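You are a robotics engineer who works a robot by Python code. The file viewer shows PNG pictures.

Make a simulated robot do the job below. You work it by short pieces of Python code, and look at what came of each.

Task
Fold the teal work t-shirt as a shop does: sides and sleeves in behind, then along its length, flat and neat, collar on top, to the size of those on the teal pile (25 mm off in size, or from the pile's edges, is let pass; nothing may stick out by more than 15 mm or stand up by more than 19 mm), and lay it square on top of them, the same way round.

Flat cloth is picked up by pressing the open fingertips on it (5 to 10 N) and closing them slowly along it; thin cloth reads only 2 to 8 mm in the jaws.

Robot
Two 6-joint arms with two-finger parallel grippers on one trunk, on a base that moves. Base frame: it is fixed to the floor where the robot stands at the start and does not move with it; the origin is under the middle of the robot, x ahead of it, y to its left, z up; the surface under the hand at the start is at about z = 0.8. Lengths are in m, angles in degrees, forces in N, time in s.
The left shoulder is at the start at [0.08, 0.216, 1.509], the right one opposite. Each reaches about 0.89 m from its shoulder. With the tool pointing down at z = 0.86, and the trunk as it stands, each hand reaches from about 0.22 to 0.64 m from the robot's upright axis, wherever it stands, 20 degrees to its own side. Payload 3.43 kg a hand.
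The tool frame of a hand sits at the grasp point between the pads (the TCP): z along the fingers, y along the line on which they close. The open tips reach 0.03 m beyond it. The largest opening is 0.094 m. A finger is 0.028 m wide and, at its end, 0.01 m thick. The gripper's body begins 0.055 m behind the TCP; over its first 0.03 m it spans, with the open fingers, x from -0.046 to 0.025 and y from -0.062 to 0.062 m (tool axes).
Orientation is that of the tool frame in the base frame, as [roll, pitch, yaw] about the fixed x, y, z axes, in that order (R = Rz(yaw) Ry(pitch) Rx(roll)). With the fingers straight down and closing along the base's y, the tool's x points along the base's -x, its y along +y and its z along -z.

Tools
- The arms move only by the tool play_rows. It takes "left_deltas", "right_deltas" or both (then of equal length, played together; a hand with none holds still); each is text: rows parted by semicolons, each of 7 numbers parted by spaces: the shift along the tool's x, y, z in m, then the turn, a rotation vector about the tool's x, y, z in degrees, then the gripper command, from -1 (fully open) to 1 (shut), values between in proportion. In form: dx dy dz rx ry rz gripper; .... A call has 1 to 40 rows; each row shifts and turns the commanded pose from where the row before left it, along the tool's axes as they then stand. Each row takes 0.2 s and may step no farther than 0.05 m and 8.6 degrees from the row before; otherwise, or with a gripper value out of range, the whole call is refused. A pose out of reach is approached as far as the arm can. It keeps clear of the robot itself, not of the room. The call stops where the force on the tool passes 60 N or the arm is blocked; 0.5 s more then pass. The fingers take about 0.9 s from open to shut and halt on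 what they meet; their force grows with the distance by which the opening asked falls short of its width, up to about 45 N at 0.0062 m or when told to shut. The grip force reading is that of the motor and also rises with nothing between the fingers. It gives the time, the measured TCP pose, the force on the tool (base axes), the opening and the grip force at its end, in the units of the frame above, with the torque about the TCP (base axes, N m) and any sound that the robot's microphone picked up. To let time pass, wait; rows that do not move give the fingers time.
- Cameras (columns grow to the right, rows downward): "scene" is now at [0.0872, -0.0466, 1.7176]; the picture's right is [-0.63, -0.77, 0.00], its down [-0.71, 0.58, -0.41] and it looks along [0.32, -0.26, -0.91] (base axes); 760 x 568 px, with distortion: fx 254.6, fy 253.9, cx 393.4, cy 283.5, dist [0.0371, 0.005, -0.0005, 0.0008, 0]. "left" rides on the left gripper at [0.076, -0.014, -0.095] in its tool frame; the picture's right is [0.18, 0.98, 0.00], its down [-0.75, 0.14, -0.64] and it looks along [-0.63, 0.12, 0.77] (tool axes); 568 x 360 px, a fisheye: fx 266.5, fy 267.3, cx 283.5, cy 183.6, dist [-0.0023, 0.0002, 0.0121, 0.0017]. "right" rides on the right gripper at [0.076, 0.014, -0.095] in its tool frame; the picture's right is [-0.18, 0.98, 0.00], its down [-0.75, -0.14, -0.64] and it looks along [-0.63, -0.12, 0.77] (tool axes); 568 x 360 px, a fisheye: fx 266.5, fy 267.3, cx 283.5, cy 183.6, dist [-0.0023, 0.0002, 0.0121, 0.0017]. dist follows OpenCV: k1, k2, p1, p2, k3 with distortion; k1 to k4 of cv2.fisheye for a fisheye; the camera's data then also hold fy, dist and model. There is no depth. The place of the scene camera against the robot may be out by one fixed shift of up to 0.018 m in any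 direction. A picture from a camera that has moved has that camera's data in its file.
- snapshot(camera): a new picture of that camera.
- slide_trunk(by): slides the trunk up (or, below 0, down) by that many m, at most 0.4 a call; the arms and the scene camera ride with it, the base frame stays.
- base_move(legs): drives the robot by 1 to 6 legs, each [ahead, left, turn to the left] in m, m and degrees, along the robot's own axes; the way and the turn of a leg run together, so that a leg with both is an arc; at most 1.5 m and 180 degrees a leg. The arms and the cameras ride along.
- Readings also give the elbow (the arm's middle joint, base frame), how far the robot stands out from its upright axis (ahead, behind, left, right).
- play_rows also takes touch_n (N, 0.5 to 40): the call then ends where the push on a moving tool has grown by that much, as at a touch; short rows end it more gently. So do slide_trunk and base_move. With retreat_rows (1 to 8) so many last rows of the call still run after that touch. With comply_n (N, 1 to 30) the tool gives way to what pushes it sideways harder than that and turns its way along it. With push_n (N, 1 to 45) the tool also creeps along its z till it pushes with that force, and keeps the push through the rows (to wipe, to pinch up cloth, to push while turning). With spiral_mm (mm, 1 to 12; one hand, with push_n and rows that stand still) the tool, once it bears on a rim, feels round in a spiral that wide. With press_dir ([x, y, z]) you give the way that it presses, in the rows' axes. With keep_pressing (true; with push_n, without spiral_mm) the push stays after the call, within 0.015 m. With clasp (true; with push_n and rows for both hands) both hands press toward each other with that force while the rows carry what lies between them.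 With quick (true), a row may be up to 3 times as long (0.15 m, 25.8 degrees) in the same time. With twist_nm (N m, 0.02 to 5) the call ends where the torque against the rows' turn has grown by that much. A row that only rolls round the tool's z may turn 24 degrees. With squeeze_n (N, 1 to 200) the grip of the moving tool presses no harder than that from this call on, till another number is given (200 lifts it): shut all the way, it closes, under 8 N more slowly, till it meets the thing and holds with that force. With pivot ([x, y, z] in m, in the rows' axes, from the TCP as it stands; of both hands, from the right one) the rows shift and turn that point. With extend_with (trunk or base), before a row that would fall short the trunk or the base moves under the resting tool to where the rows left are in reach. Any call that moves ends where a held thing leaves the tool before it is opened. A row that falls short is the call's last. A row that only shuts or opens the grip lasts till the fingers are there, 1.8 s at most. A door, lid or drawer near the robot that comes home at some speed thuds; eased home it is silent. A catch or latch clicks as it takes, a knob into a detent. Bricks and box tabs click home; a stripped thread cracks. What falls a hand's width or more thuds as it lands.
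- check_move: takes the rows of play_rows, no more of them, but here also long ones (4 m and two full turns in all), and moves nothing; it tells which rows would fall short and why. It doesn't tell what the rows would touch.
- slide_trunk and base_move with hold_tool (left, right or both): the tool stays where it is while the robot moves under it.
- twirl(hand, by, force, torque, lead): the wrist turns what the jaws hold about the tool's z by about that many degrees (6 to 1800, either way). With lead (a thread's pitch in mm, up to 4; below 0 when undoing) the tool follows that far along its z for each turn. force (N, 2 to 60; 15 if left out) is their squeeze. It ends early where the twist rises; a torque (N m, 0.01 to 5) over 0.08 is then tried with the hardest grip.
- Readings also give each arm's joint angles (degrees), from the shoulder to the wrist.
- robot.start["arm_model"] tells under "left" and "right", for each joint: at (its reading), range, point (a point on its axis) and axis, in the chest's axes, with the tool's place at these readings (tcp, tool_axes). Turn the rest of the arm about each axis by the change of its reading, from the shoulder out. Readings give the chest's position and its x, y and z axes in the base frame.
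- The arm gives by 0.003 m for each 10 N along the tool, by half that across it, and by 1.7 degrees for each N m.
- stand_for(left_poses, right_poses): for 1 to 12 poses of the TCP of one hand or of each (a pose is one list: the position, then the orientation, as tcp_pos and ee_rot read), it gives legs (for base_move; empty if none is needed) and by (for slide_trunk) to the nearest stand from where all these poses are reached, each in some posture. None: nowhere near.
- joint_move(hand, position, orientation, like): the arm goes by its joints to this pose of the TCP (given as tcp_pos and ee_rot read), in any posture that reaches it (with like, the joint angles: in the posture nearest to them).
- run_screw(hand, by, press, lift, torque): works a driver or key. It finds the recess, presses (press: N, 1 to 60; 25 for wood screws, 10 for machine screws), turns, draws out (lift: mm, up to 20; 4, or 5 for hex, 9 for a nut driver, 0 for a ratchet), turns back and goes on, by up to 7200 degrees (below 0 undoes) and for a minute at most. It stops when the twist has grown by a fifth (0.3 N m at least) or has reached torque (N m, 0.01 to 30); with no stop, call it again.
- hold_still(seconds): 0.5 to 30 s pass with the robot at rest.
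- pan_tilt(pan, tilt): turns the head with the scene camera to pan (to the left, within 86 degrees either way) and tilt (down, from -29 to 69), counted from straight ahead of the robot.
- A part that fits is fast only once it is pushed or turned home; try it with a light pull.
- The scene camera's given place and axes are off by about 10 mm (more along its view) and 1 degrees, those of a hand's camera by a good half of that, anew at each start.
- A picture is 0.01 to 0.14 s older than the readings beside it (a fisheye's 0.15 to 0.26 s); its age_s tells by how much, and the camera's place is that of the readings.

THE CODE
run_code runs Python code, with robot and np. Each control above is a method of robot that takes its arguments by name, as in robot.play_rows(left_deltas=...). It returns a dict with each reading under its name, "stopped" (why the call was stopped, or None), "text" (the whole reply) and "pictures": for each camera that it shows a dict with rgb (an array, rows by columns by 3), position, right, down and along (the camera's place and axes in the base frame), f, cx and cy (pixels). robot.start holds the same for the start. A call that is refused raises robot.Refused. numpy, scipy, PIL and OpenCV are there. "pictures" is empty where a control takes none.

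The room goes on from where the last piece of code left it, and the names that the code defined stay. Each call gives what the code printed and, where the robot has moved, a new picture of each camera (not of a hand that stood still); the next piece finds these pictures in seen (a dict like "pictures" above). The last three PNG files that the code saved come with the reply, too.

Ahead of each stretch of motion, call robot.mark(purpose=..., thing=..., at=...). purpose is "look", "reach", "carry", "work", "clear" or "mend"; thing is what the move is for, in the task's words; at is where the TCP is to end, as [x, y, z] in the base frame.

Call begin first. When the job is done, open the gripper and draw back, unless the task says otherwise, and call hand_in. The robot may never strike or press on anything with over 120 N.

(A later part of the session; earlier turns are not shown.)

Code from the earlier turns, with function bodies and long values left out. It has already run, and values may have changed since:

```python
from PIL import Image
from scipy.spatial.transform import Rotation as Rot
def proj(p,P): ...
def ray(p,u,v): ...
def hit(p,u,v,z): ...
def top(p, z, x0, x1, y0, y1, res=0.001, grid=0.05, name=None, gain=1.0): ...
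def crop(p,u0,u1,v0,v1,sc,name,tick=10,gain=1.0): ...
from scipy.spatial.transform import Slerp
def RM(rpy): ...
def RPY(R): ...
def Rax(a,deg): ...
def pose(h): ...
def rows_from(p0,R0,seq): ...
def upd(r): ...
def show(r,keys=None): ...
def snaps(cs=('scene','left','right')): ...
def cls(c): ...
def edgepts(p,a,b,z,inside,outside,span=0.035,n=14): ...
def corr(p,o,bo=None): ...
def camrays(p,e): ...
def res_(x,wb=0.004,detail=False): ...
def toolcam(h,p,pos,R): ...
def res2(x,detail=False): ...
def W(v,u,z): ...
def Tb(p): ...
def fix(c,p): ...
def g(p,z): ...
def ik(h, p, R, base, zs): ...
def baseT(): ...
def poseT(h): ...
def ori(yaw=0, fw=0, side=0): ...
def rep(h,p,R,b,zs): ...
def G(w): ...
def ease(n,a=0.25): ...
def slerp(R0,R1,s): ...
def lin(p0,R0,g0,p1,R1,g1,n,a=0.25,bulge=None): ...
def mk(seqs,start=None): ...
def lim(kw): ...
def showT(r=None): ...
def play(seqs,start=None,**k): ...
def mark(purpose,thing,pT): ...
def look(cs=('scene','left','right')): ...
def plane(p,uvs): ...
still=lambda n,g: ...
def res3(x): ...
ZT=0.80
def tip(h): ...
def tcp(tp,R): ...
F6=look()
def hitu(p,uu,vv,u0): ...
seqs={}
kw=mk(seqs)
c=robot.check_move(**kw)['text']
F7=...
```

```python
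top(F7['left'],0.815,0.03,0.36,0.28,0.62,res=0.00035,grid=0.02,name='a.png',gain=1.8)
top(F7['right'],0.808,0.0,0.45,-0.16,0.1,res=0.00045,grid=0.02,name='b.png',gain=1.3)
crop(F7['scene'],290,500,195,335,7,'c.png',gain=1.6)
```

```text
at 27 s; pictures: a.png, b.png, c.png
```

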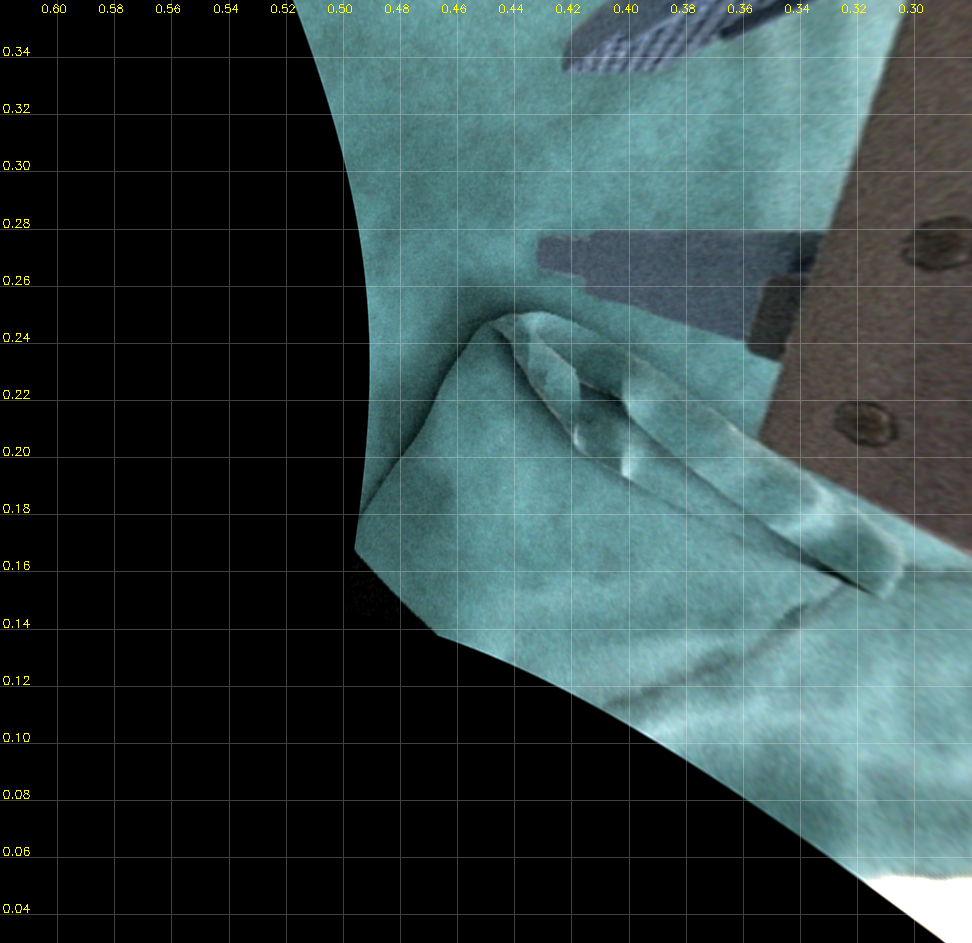

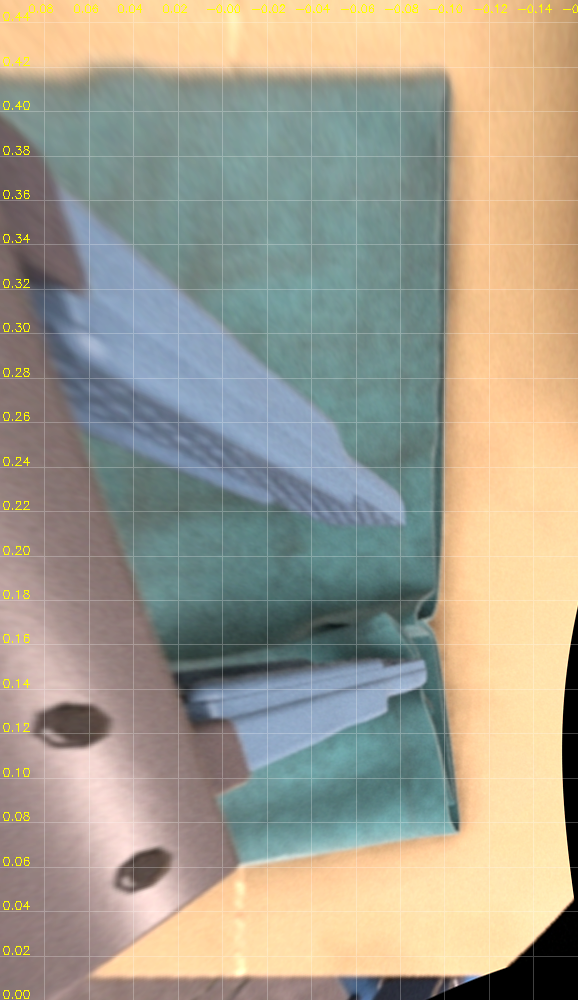

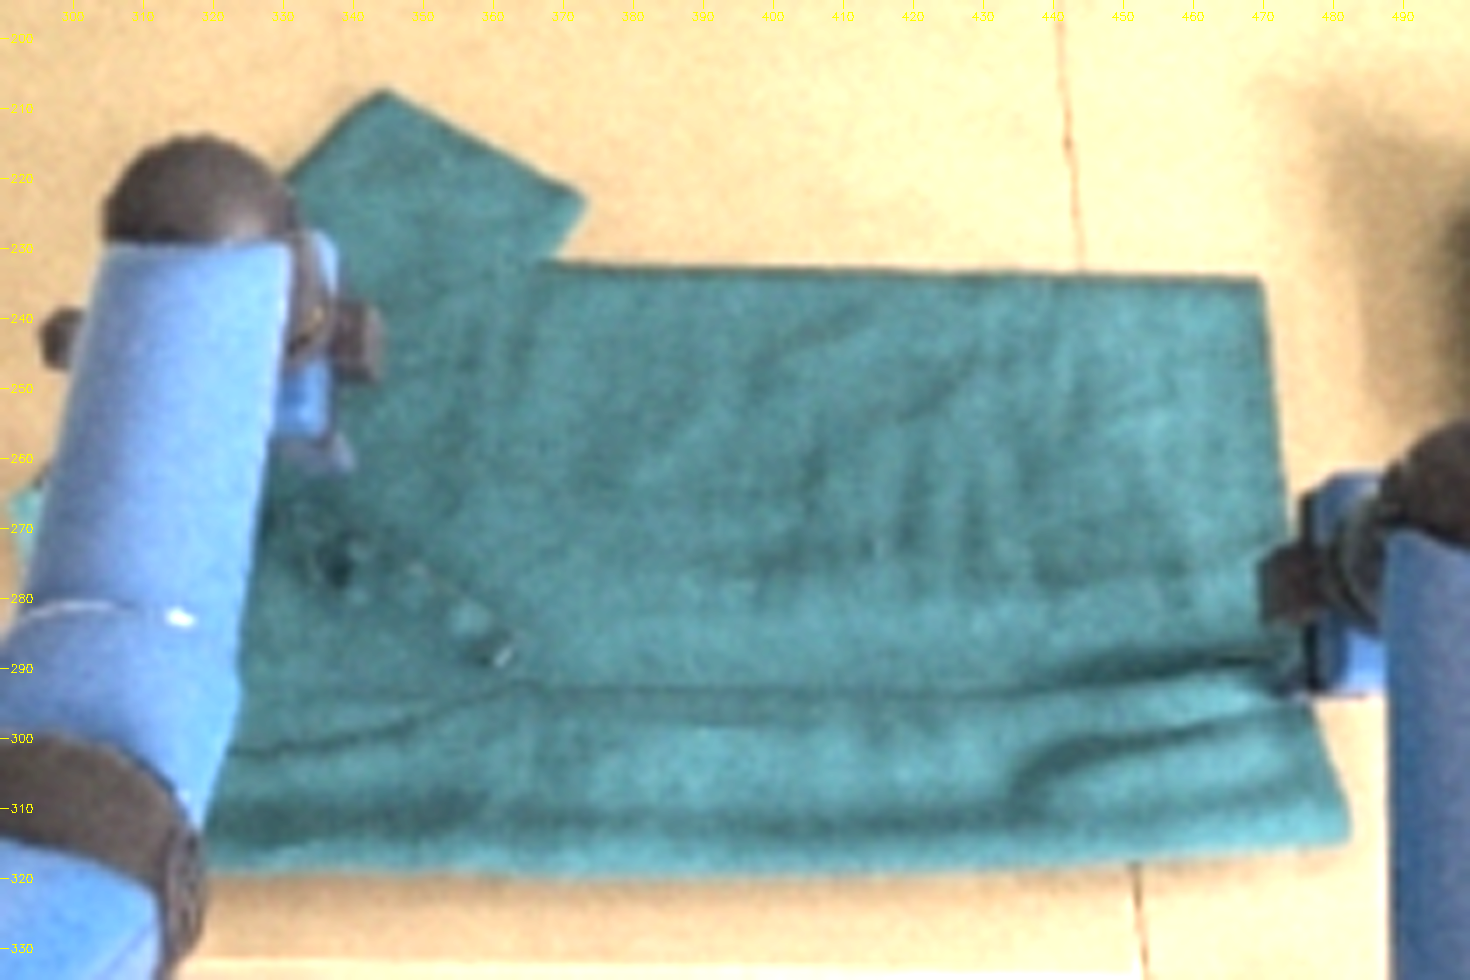

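```python
def path(h,wps,n,a=0.3):
    # smooth path through tip waypoints [(tip,R,g),...] starting from the present pose
    from scipy.interpolate import PchipInterpolator
    p,R=poseT(h); P=np.array([tip(h)]+[w[0] for w in wps],float)
    Rs=[R]+[w[1] for w in wps]; gs=[GC[h]]+[w[2] for w in wps]
    d=np.linalg.norm(np.diff(P,axis=0),axis=1)+1e-4
    an=np.array([Rot.from_matrix(Rs[i].T@Rs[i+1]).magnitude() for i in range(len(wps))])*0.2
    t=np.r_[0,np.cumsum(np.maximum(d,an))];t/=t[-1]
    f=PchipInterpolator(t,P); sl=Slerp(t,Rot.from_matrix(np.array(Rs)))
    out=[]
    for s in ease(n,a):
        s=min(s,1.0); Rk=sl(s).as_matrix(); out.append((tcp(f(s),Rk),Rk,float(np.interp(s,t,gs))))
    return out
GC={'left':G(0.046),'right':G(0.046)}
def go(seqs,check=True,**k):
    kw=mk(seqs);lim(kw)
    if check:
        c=robot.check_move(**kw)['text']
        if 'short' in c: print(c); return None
    r=play(seqs,**k)
    for h in seqs: GC[h]=seqs[h][-1][2]
    return r
nS=np.array([np.cos(np.radians(33)),-np.sin(np.radians(33)),0])
RS=Rax([0,0,1],-33)@ori(-90,2)
pS=np.array([0.160,0.396,0])
seqs={'left':path('left',[([0.25,0.412,0.845],slerp(poseT('left')[1],RS,0.45),G(0.03)),(pS+[0.004,0,0.832],RS,G(0.006)),(pS+[0,0,0.8095],RS,G(0.006))],10),
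'right':path('right',[([0.150,-0.084,0.842],ori(90,8),G(0.036)),([0.113,-0.083,0.830],ori(90),G(0.03)),([0.110,-0.083,0.8095],ori(90),G(0.03))],10)}
mark('mend','teal work t-shirt (cuff and hem ridge)',seqs['left'][-1][0])
r=go(seqs)
F8=look()
Image.fromarray(np.hstack([crop(F8['left'],160,460,0,240,3,None,tick=20,gain=1.7),crop(F8['right'],150,450,0,240,3,None,tick=20,gain=1.3)])).save('b.png')
```

```text
left_deltas 10 max step 0.025 m 5.9 deg
right_deltas 10 max step 0.012 m 3.1 deg
stopped: None  t= 29.2
left T [0.1596 0.3954 0.8392] z-axis [ 0.033 -0.019 -0.999] F [-1.5 -0.8  0.8] w 0.0064 gf 0.0 q [0.2, 13.2, 0.0, 77.2, 1.1, -88.4, -123.3]
right T [ 0.1097 -0.083   0.8393] z-axis [ 0.002  0.003 -1.   ] F [ 0.9  0.5 -1.1] w 0.0292 gf 0.1 q [7.4, 5.9, 0.0, 86.8, 0.3, -92.6, -97.0]
base [-0.362  0.179  0.436] 1.4234
at 29 s; pictures: scene, right, left, b.png
```

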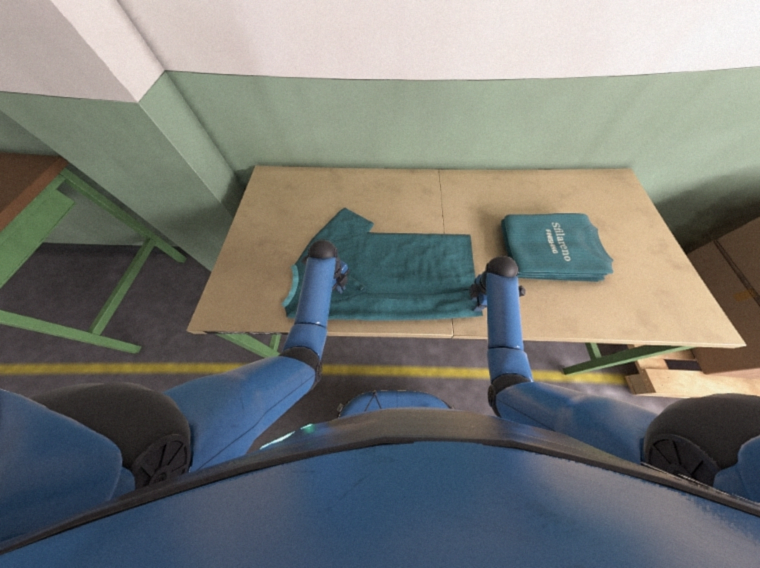

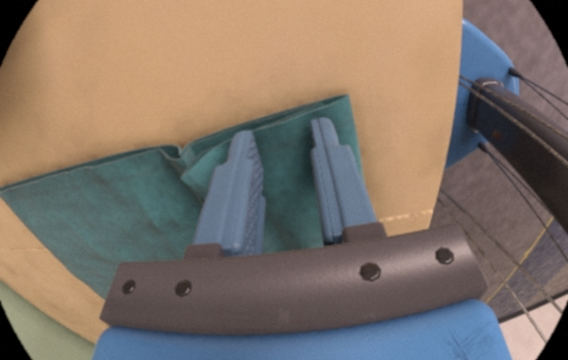

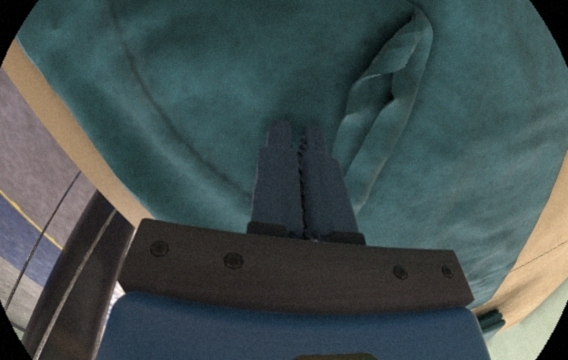

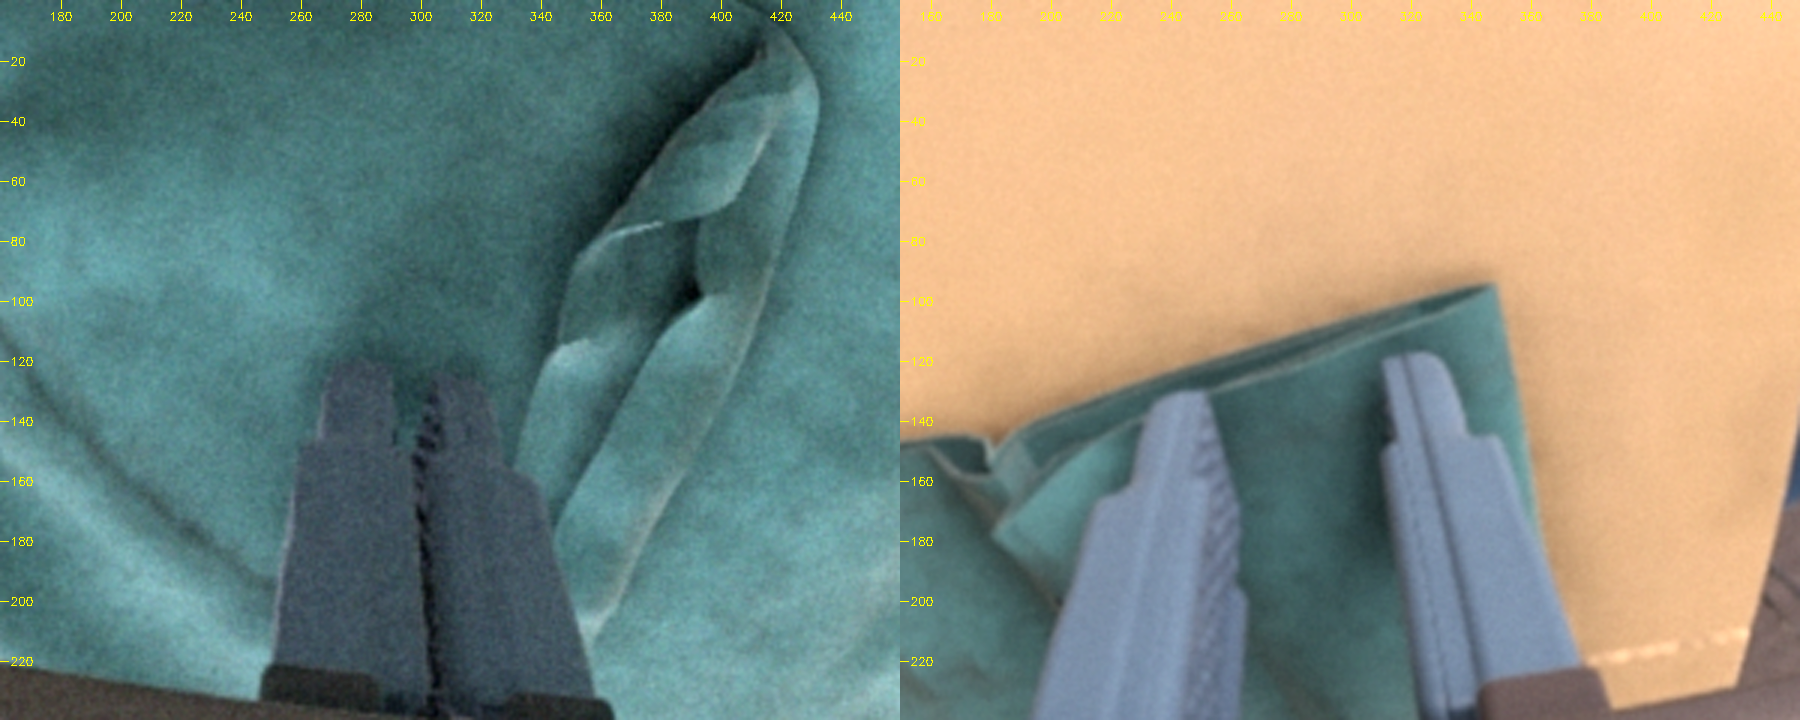

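```python
far=RS[:,1]*np.sign(RS[:,1]@nS)
B0=pS+[0,0,0.8042]-0.003*far
ws=[0.006,0.006,0.014,0.025,0.037,0.049,0.061,0.073,0.084,0.093,0.093]
sL=[(tcp(B0+far*w/2+[0,0,0.002*(i==0)],RS),RS,G(w)) for i,w in enumerate(ws)]
sR=[(tcp([0.110,-0.083,z],ori(90)),ori(90),G(0.03)) for z in[0.807,0.805]]+[(tcp([0.110-0.031*s,-0.083,0.805],ori(90)),ori(90),G(0.03)) for s in ease(9,0.3)]
mark('mend','teal work t-shirt (cuff and hem ridge)',sL[-1][0])
r=go({'left':sL,'right':sR})
F9=look()
top(F9['scene'],ZT+0.006,-0.1,0.62,-0.3,0.7,res=0.0007,name='a.png')
Image.fromarray(np.hstack([crop(F9['left'],160,460,0,240,3,None,tick=20,gain=1.7),crop(F9['right'],100,400,0,240,3,None,tick=20,gain=1.3)])).save('b.png')
```

```text
left_deltas 11 max step 0.006 m 0.4 deg
right_deltas 11 max step 0.004 m 0.2 deg
stopped: None  t= 31.6
left T [0.1955 0.3731 0.8364] z-axis [ 0.026 -0.021 -0.999] F [-3.  -0.5  2.1] w 0.0932 gf 0.4 q [-2.6, 20.2, 0.0, 66.5, 1.1, -85.3, -121.1]
right T [ 0.0794 -0.083   0.8362] z-axis [ 0.005 -0.005 -1.   ] F [1.5 1.3 2.7] w 0.0292 gf 0.5 q [7.7, 1.0, 0.0, 92.0, -0.2, -92.6, -97.4]
base [-0.363  0.179  0.436] 1.4233
at 32 s; pictures: scene, right, left, a.png, b.png
```

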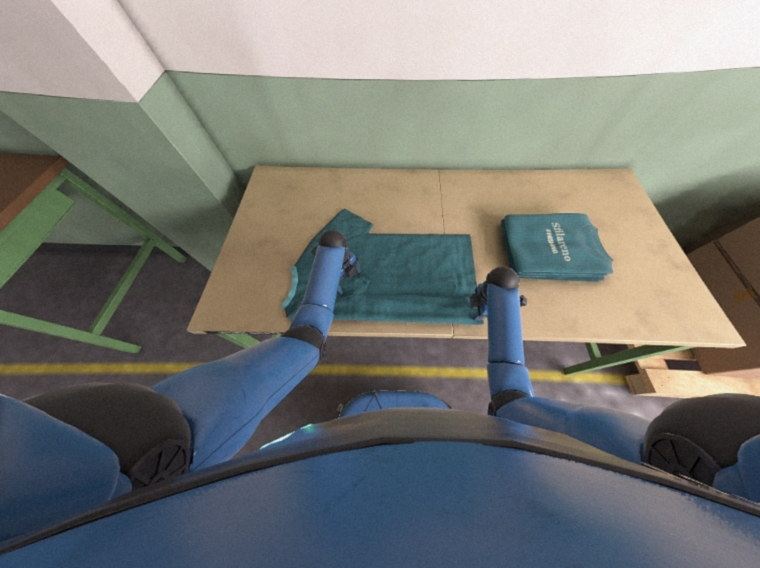

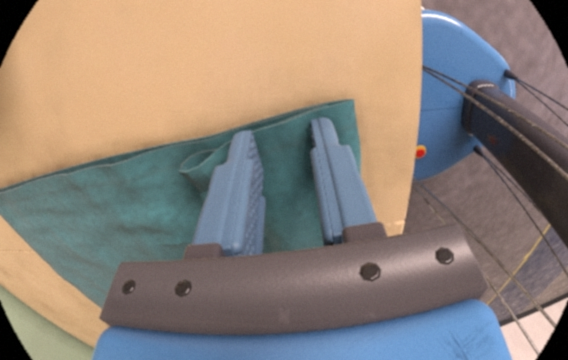

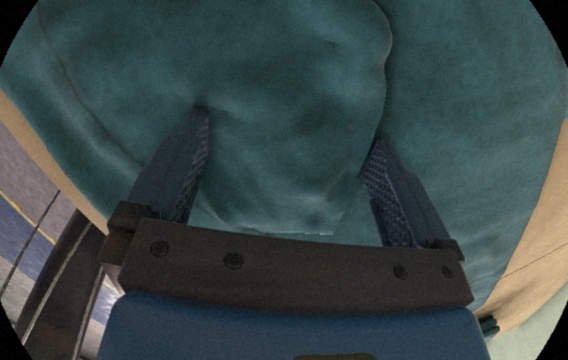

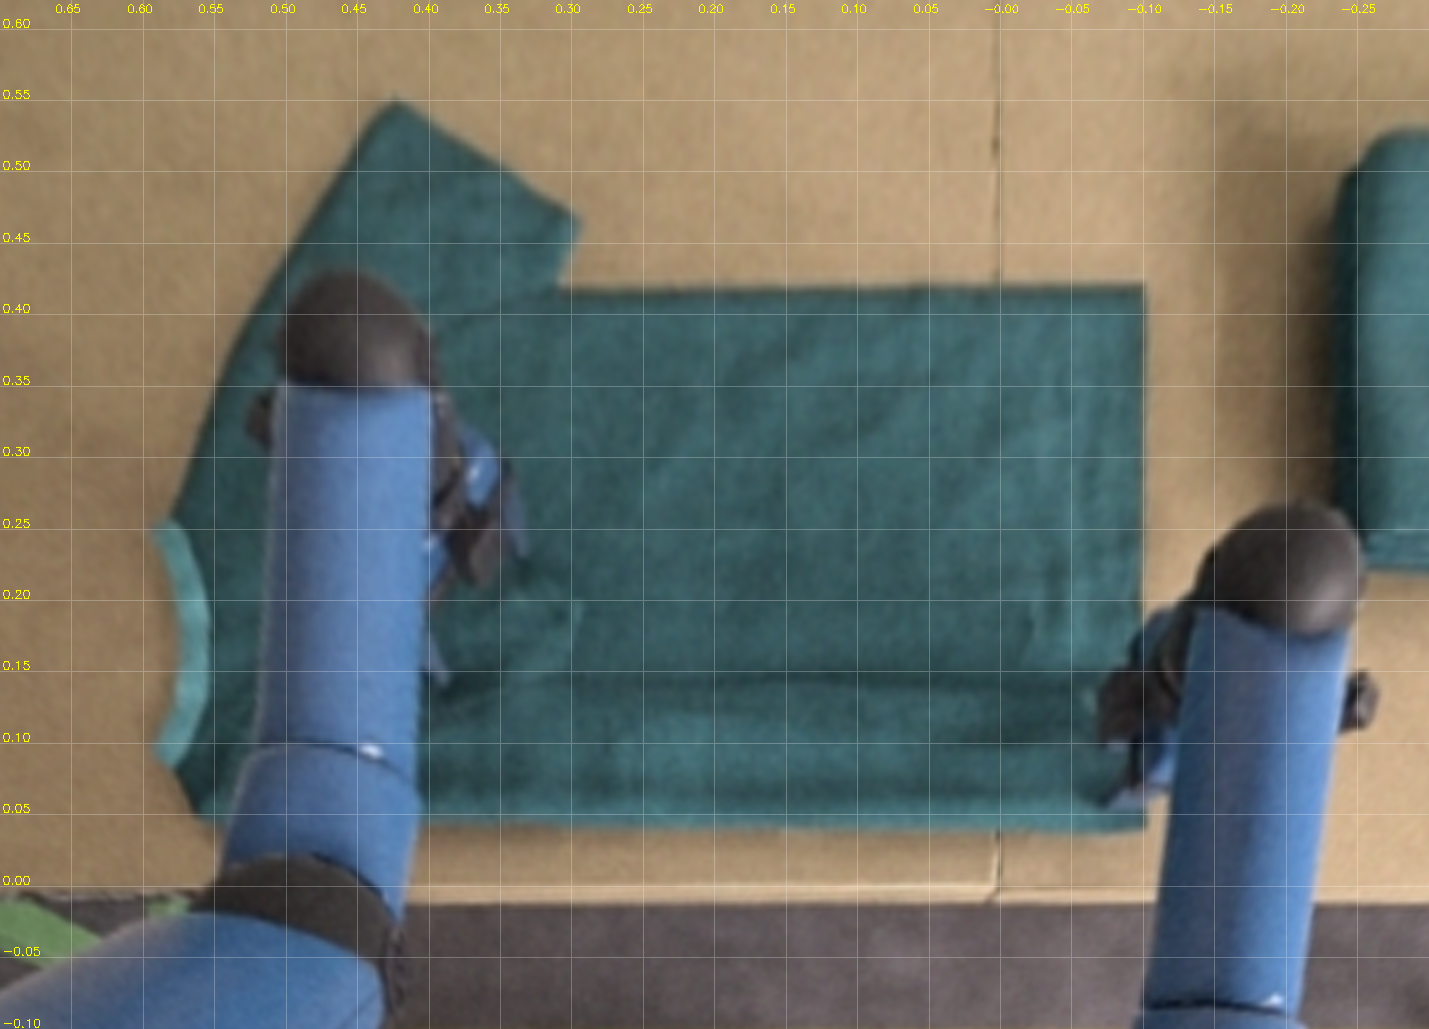

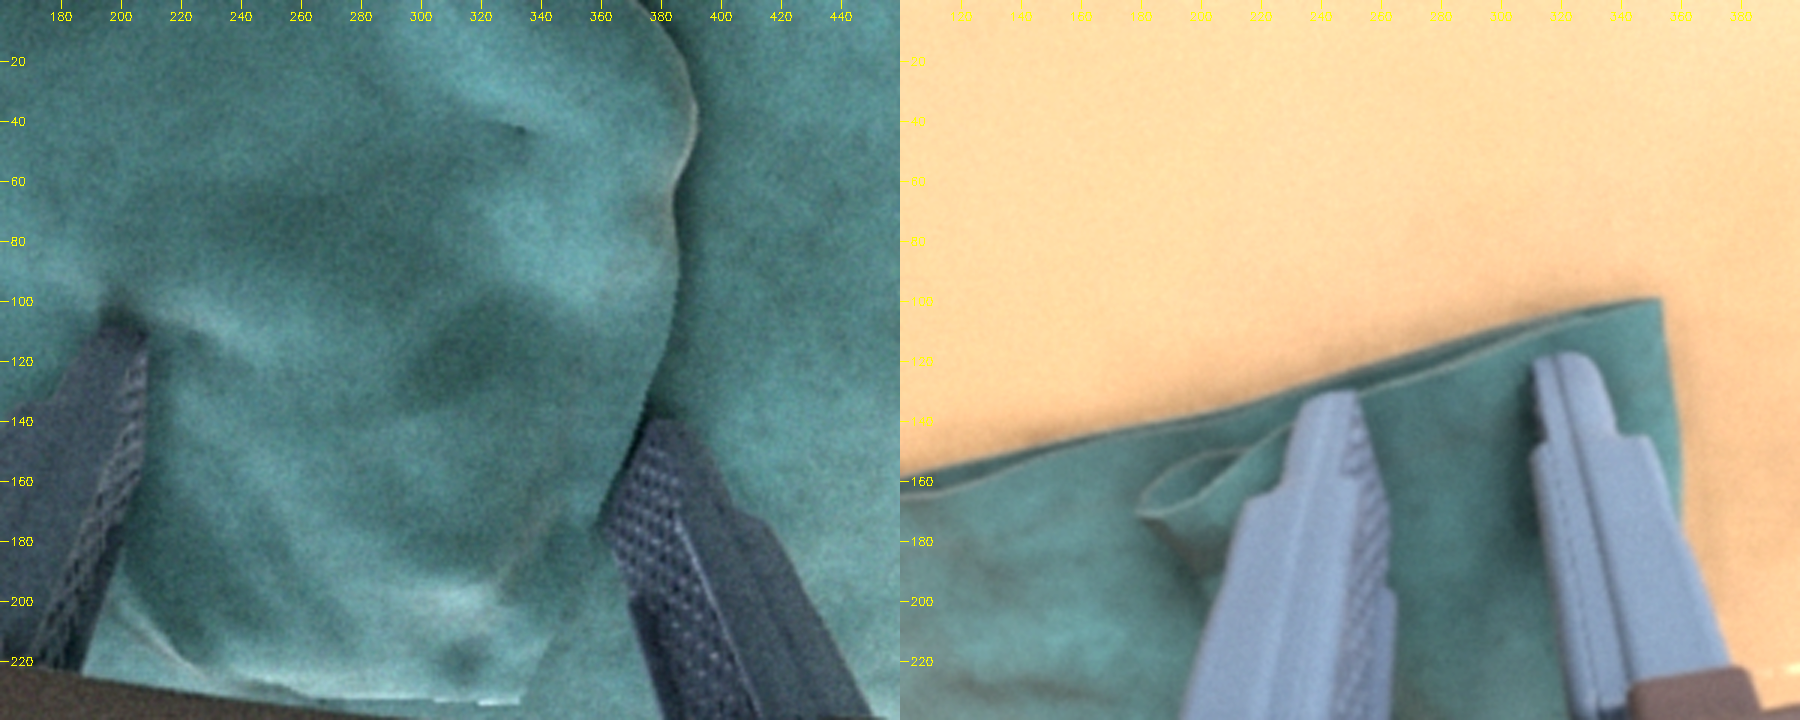

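```python
adv=0.186;dz=0.083
tL=np.array([0.509-adv,0.414,0.835+dz]);tR=np.array([0.389-adv,-0.083,0.835+dz])
seqs={'left':path('left',[(tip('left')+[0.008,0,0.035],RS,-1),(tL,ori(-90),G(0.046))],9),
'right':path('right',[(tip('right')+[0.006,0,0.04],ori(90),G(0.03)),(tR,ori(90),G(0.046))],9)}
mark('reach','teal work t-shirt (far sleeve and hem corner)',[0.509,0.414,0.865])
r=go(seqs)
if r is not None:
    r=upd(robot.base_move(legs=[[adv,0,0]])); showT(r)
    if not r['stopped']:
        r=upd(robot.slide_trunk(by=-dz)); showT(r)
    F10=look()
    top(F10['scene'],ZT+0.006,-0.1,0.62,-0.3,0.7,res=0.0007,name='a.png')
    a=top(F10['left'],ZT+0.004,0.34,0.62,0.28,0.56,res=0.0004,grid=0.02,gain=1.5);b_=top(F10['right'],ZT+0.004,0.22,0.50,-0.22,0.06,res=0.0004,grid=0.02)
    Image.fromarray(np.hstack([a[:700],b_[:700]])).save('b.png')
```

```text
left_deltas 9 max step 0.030 m 5.8 deg
right_deltas 9 max step 0.030 m 0.2 deg
stopped: None  t= 34.4
left T [0.3231 0.4141 0.947 ] z-axis [-0.002  0.002 -1.   ] F [-1.3 -2.  -0.5] w 0.0455 gf 0.0 q [1.4, 47.5, 0.0, 39.5, -0.1, -87.1, -91.8]
right T [ 0.204  -0.084   0.9459] z-axis [-0.01   0.003 -1.   ] F [-0.6  1.4  0.1] w 0.0462 gf 0.0 q [6.1, 22.5, 0.0, 82.9, 0.1, -105.9, -95.8]
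base [-0.362  0.179  0.436] 1.4233
stopped: None  t= 37.1
left T [0.5077 0.4168 0.9479] z-axis [-0.     0.002 -1.   ] F [-0.1 -0.4 -0.3] w 0.0455 gf 0.1 q [1.4, 47.5, 0.0, 39.5, -0.1, -87.1, -91.8]
right T [ 0.3898 -0.0816  0.9466] z-axis [-0.009  0.003 -1.   ] F [-1.1  1.3 -0.6] w 0.0462 gf 0.1 q [6.1, 22.5, 0.0, 82.9, 0.1, -106.0, -95.8]
base [-0.177  0.179  0.603] 1.4234
stopped: None  t= 38.7
left T [0.5086 0.4169 0.8647] z-axis [-0.     0.002 -1.   ] F [-1.2  0.2  0. ] w 0.0455 gf 0.0 q [1.4, 47.5, 0.0, 39.6, -0.1, -87.2, -91.8]
right T [ 0.3909 -0.0816  0.8637] z-axis [-0.009  0.003 -1.   ] F [-0.3 -0.5 -1.4] w 0.0462 gf 0.0 q [6.1, 22.5, 0.0, 83.0, 0.1, -106.0, -95.8]
base [-0.176  0.179  0.609] 1.3404
at 39 s; pictures: scene, right, left, a.png, b.png
```

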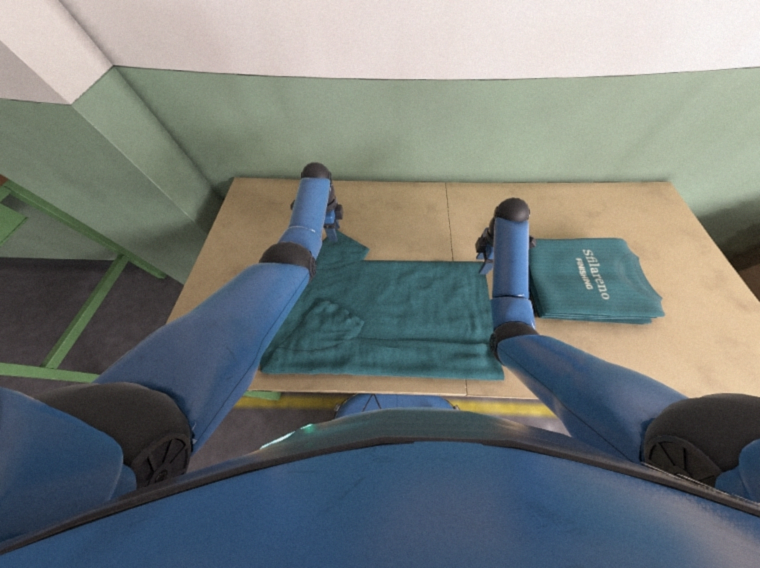

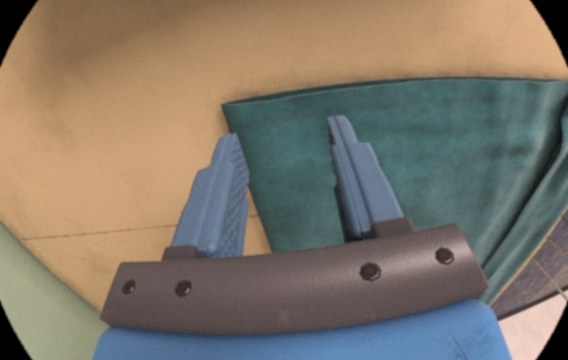

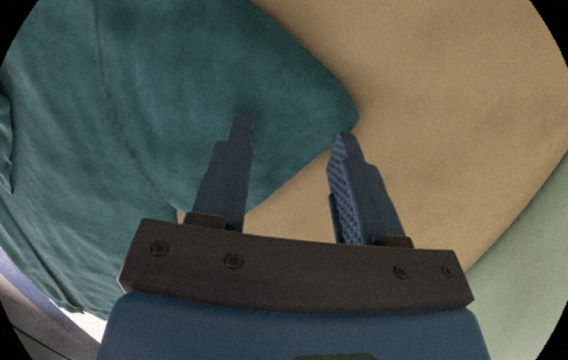

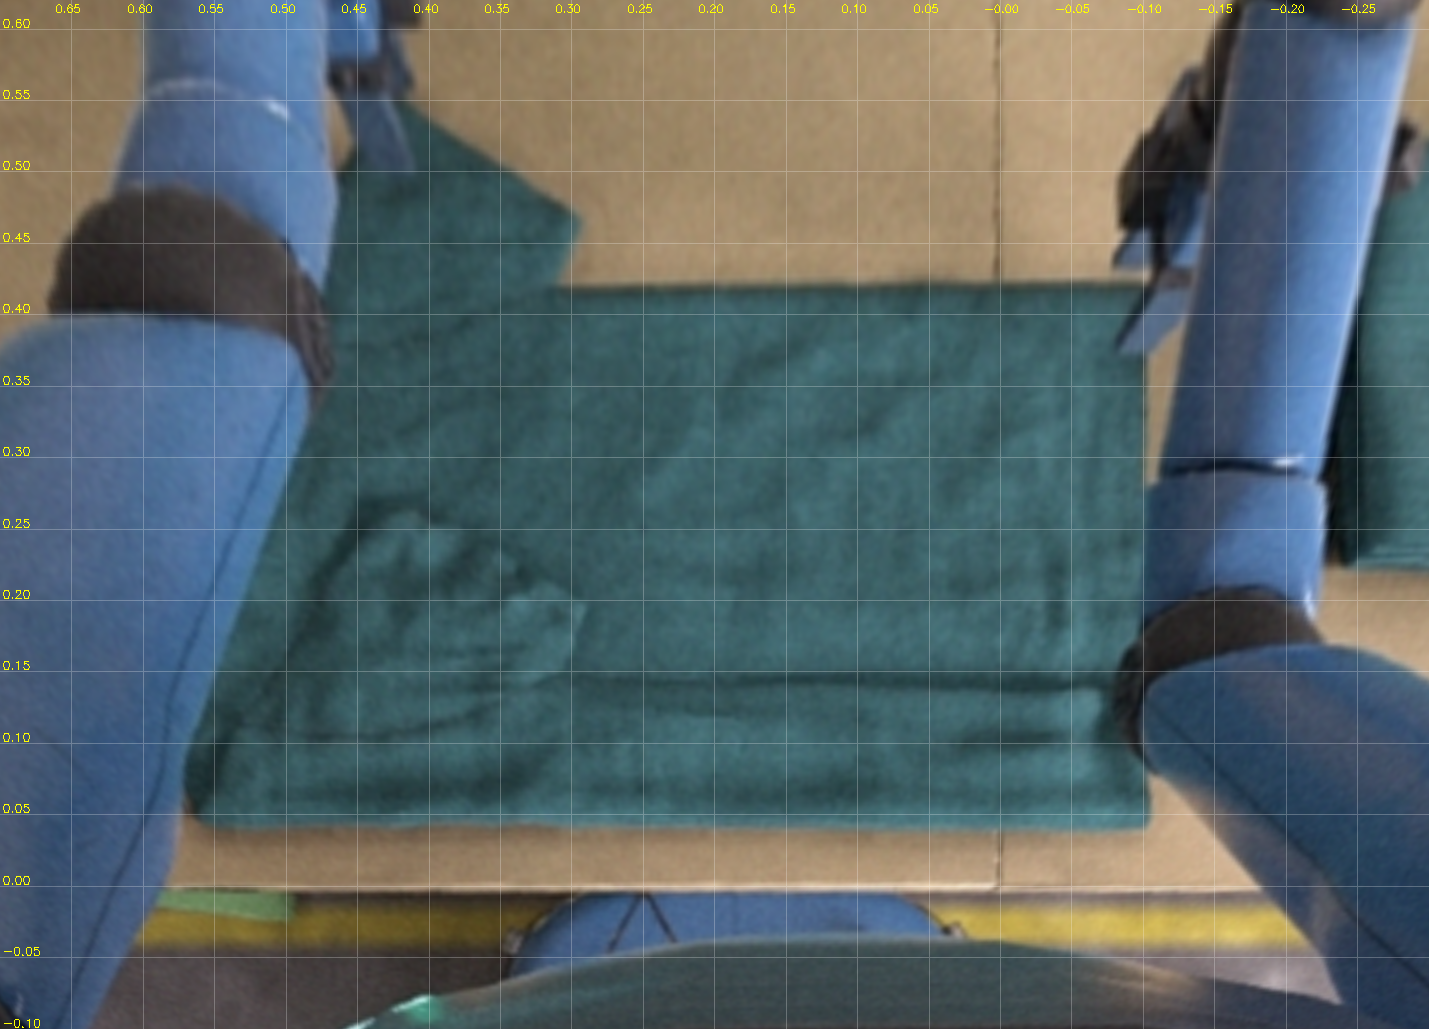

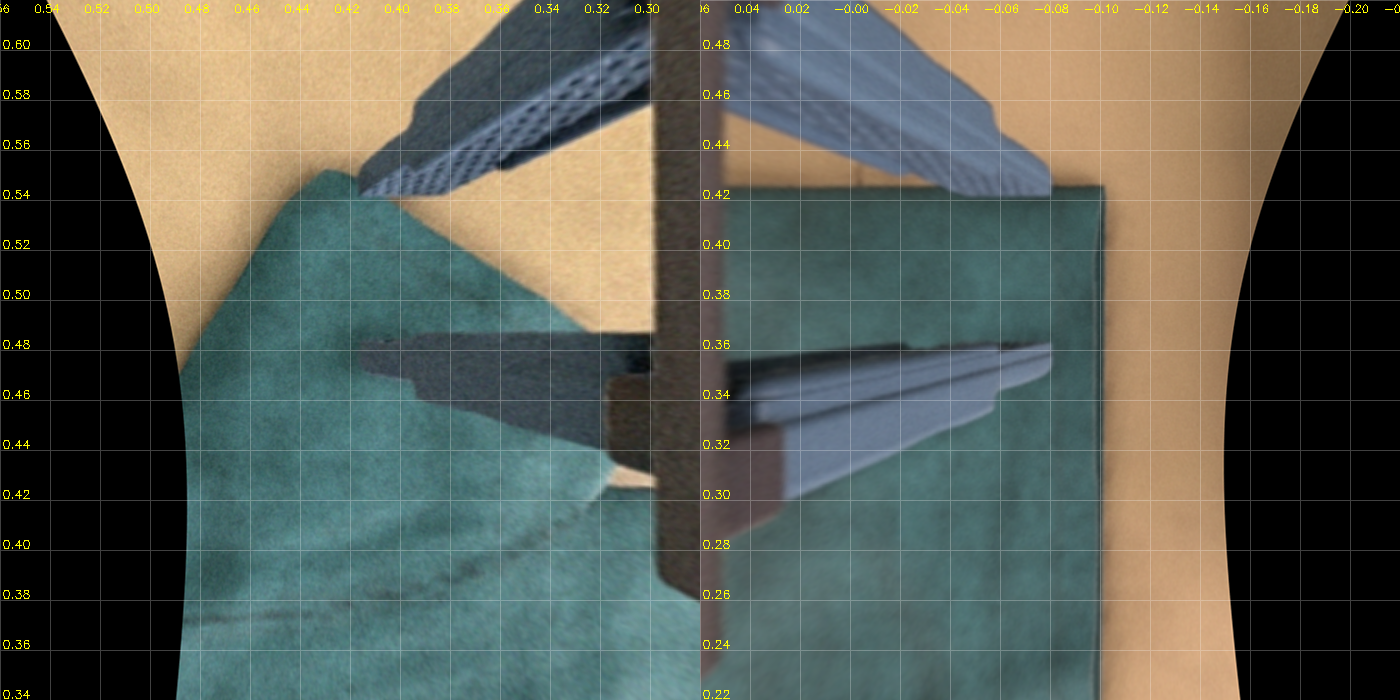

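```python
def pinch(hs,w0,push=7,nstill=3,stepw=0.006):
    ws=list(np.arange(w0-stepw,0.008,-stepw))
    gs=[G(w0)]*nstill+[G(w) for w in ws]+[1,1]
    t='; '.join('0 0 0 0 0 0 %.3f'%x for x in gs)
    r=upd(robot.play_rows(**{h+'_deltas':t for h in hs},push_n=push)); showT(r)
    for h in hs: GC[h]=1
    return r
seqs={'left':path('left',[([0.511,0.421,0.806],ori(-90),G(0.046))],4,0.5),'right':path('right',[([0.394,-0.083,0.806],ori(90),G(0.046))],4,0.5)}
mark('reach','teal work t-shirt (far sleeve and hem corner)',[0.511,0.421,0.8325])
r=go(seqs)
if r is not None:
    mark('work','teal work t-shirt (pinch far side)',[0.511,0.421,0.8325])
    r=pinch(['left','right'],0.046,nstill=4)
    F11=look()
    top(F11['scene'],ZT+0.006,-0.1,0.62,-0.3,0.7,res=0.0007,name='a.png')
```

```text
left_deltas 4 max step 0.010 m 0.1 deg
right_deltas 4 max step 0.010 m 0.2 deg
stopped: None  t= 40.5
left T [0.5107 0.4211 0.8359] z-axis [-0.002  0.002 -1.   ] F [-0.8 -0.7 -0.6] w 0.0455 gf 0.0 q [1.8, 51.7, 0.0, 26.1, -0.1, -77.8, -92.2]
right T [ 0.3936 -0.082   0.8359] z-axis [-0.002  0.003 -1.   ] F [-0.6  1.8 -1.3] w 0.0462 gf 0.1 q [6.1, 22.2, 0.0, 78.5, 0.2, -100.8, -95.8]
base [-0.176  0.179  0.609] 1.3404
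stopped: None  t= 45.4
left T [0.5118 0.4216 0.8323] z-axis [ 0.004 -0.005 -1.   ] F [-1.1 -1.6  7. ] w 0.0032 gf 45.1 q [1.9, 54.8, 0.0, 18.7, 0.3, -73.4, -92.4]
right T [ 0.3938 -0.0825  0.8325] z-axis [-0.002 -0.005 -1.   ] F [-0.9  3.2  6. ] w 0.0037 gf 45.2 q [6.0, 22.4, 0.0, 77.3, -0.3, -99.9, -95.5]
base [-0.178  0.179  0.603] 1.3404
at 45 s; pictures: scene, right, left, a.png
```

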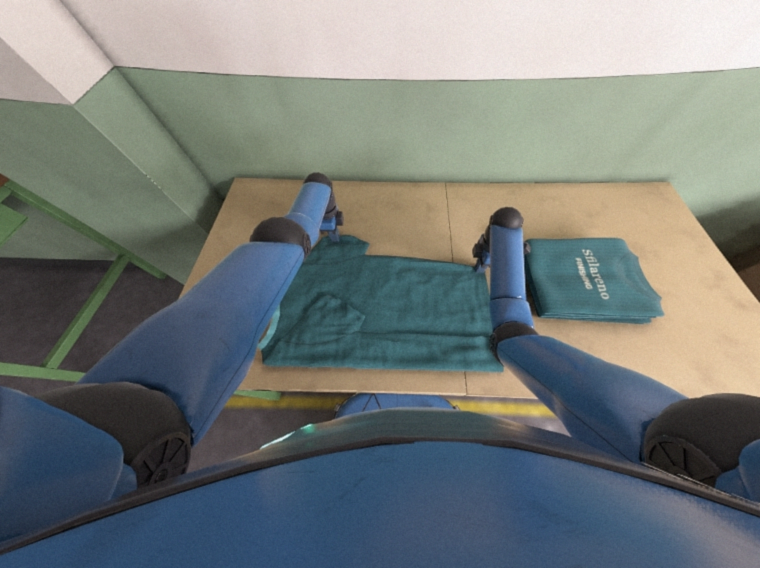

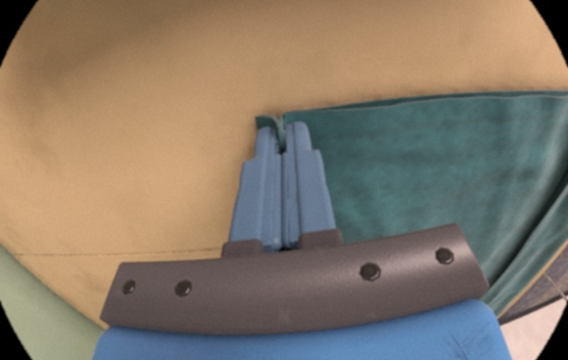

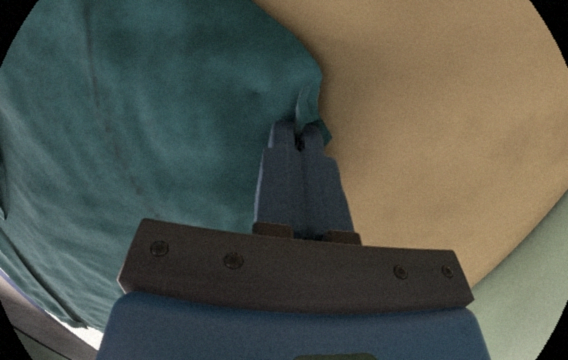

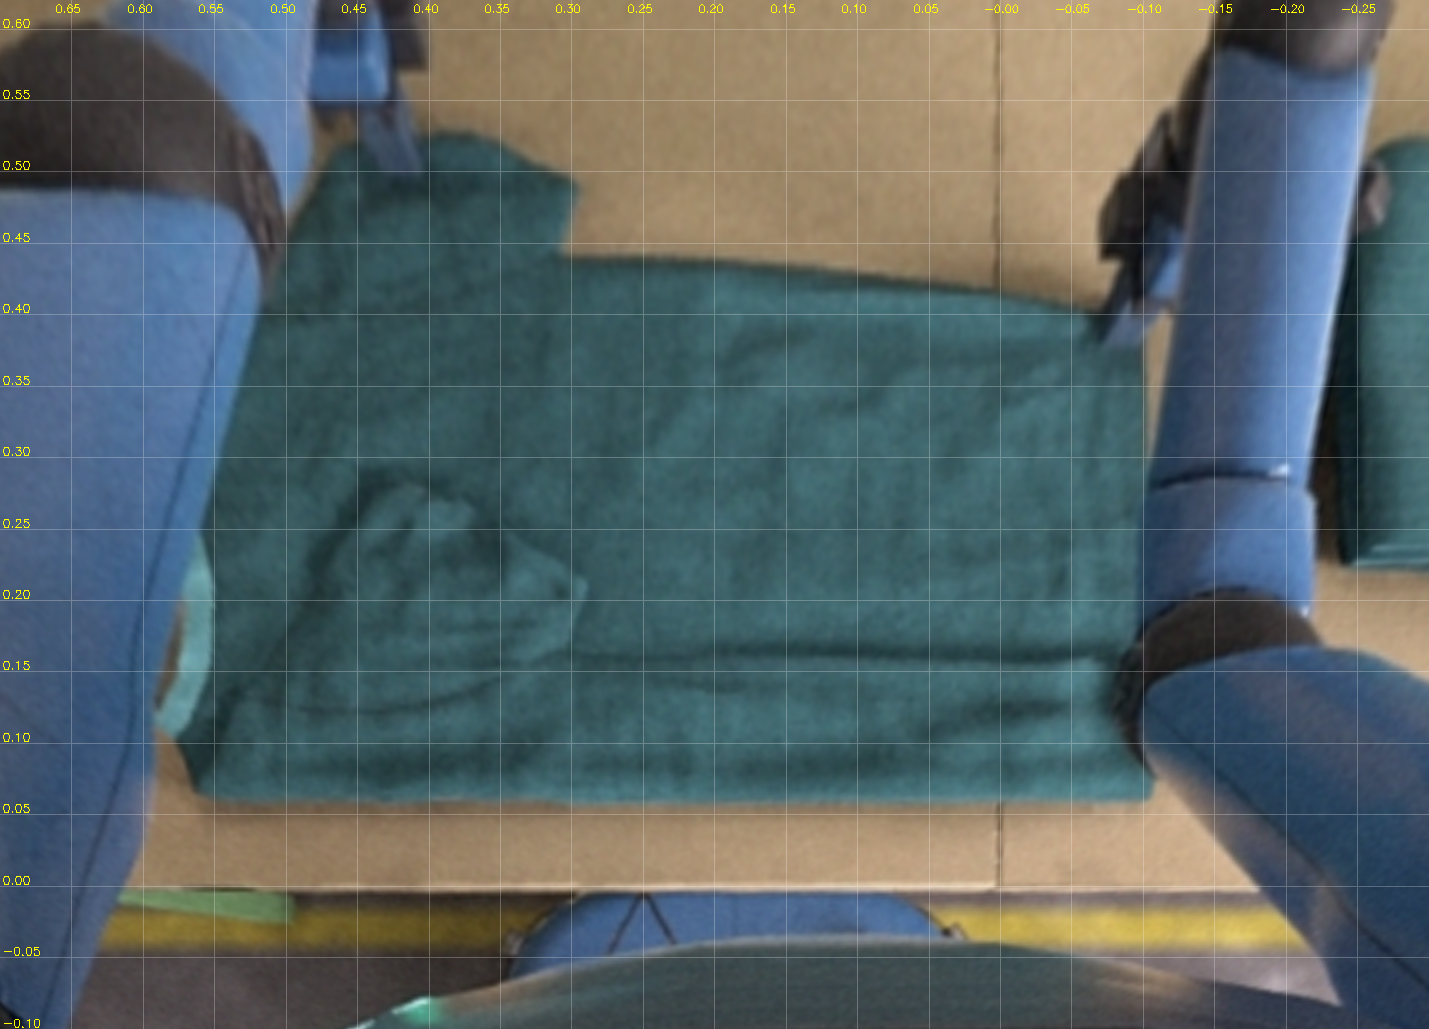

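```python
n=18;seqs={}
b,zs=baseT()
for h,yaw,uu,hf,m,ze,fws in[('left',-90,0.421,0.82,0.342,0.823,[0,8,28,30,18]),('right',90,-0.083,0.85,0.340,0.815,[0,3,12,14,14])]:
    t0=tip(h);d=t0[0]-m;seq=[]
    for s in ease(n,0.25):
        a=np.pi*min(s,1)
        fw=np.interp(s,[0,0.15,0.45,0.65,1],fws)
        R=ori(yaw,fw); tp=[m+d*np.cos(a),uu,t0[2]+(ze-t0[2])*s+0.008*min(1,s*12)*(1-s)+hf*d*abs(np.sin(a))**1.3]
        seq.append((tcp(tp,R),R,1))
    seqs[h]=seq
    for p,R,_ in seq[1::2]: print(h,p.round(3),rep(h,p,R,b,zs))
mark('work','teal work t-shirt (fold far side and sleeve in)',seqs['left'][-1][0])
r=go(seqs)
if r is not None:
    F12=look()
    top(F12['scene'],ZT+0.008,-0.1,0.62,-0.3,0.7,res=0.0007,name='a.png')
```

```text
left [0.509 0.421 0.849] [  2.  46.  39.   0. -83. -92.] d=0.666 elb=[0.19 0.41 1.12] 
left [0.486 0.421 0.896] [  2.  35.  68.   0. -94. -93.] d=0.606 elb=[0.14 0.41 1.06] 
left [0.434 0.421 0.947] [   2.   23.   96.    1. -101.  -93.] d=0.513 elb=[0.08 0.41 1.02] 
left [0.364 0.421 0.978] [   3.   11.  118.    2. -102.  -93.] d=0.414 elb=[0.   0.4  0.99] 
left [0.291 0.421 0.979] [   4.   -1.  132.    2. -102.  -94.] d=0.345 elb=[-0.07  0.4   0.98] 
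left [0.227 0.421 0.95 ] [  6. -14. 139.   3. -97. -95.] d=0.312 elb=[-0.15  0.39  0.98] 
left [0.181 0.421 0.903] [  7. -22. 137.   3. -92. -97.] d=0.321 elb=[-0.2   0.38  0.99] 
left [0.164 0.421 0.862] [  7. -25. 132.   2. -88. -97.] d=0.347 elb=[-0.22  0.38  1.  ] 
left [0.163 0.421 0.852] [  7. -24. 130.   2. -88. -97.] d=0.357 elb=[-0.21  0.38  0.99] 
right [ 0.393 -0.083  0.841] [   6.   22.   80.   -0. -101.   96.] d=0.570 elb=[ 0.07 -0.05  1.02] 
right [ 0.385 -0.083  0.859] [   6.   20.   86.   -0. -103.   96.] d=0.547 elb=[ 0.06 -0.05  1.01] 
right [ 0.368 -0.083  0.876] [   7.   15.   96.   -1. -104.   96.] d=0.512 elb=[ 0.03 -0.05  1.  ] 
right [ 0.345 -0.083  0.886] [   7.   10.  104.   -1. -103.   96.] d=0.477 elb=[ 0.   -0.05  0.99] 
right [ 0.322 -0.083  0.887] [   8.    5.  110.   -2. -102.   97.] d=0.452 elb=[-0.03 -0.04  0.98] 
right [ 0.301 -0.083  0.877] [   8.    1.  113.   -2. -100.   97.] d=0.439 elb=[-0.05 -0.04  0.98] 
right [ 0.286 -0.083  0.861] [  9.  -2. 113.  -2. -98.  98.] d=0.437 elb=[-0.07 -0.04  0.98] 
right [ 0.28  -0.083  0.848] [  9.  -3. 112.  -2. -95.  98.] d=0.442 elb=[-0.08 -0.04  0.98] 
right [ 0.279 -0.083  0.844] [  9.  -3. 112.  -2. -95.  98.] d=0.444 elb=[-0.08 -0.04  0.98] 
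left_deltas 18 max step 0.038 m 4.5 deg
right_deltas 18 max step 0.013 m 2.0 deg
stopped: None  t= 49.5
left T [0.1611 0.4218 0.8491] z-axis [ 0.309  0.006 -0.951] F [-1.3 -1.5  1.5] w 0.0032 gf 45.6 q [6.6, -24.7, 0.0, 130.1, 1.9, -87.5, -97.2]
right T [ 0.2787 -0.0827  0.8412] z-axis [ 0.244  0.006 -0.97 ] F [-0.1  1.5  3.2] w 0.0037 gf 45.6 q [9.1, -3.8, 0.0, 111.9, 2.4, -94.2, -97.8]
base [-0.176  0.179  0.609] 1.3404
at 49 s; pictures: scene, right, left, a.png
```

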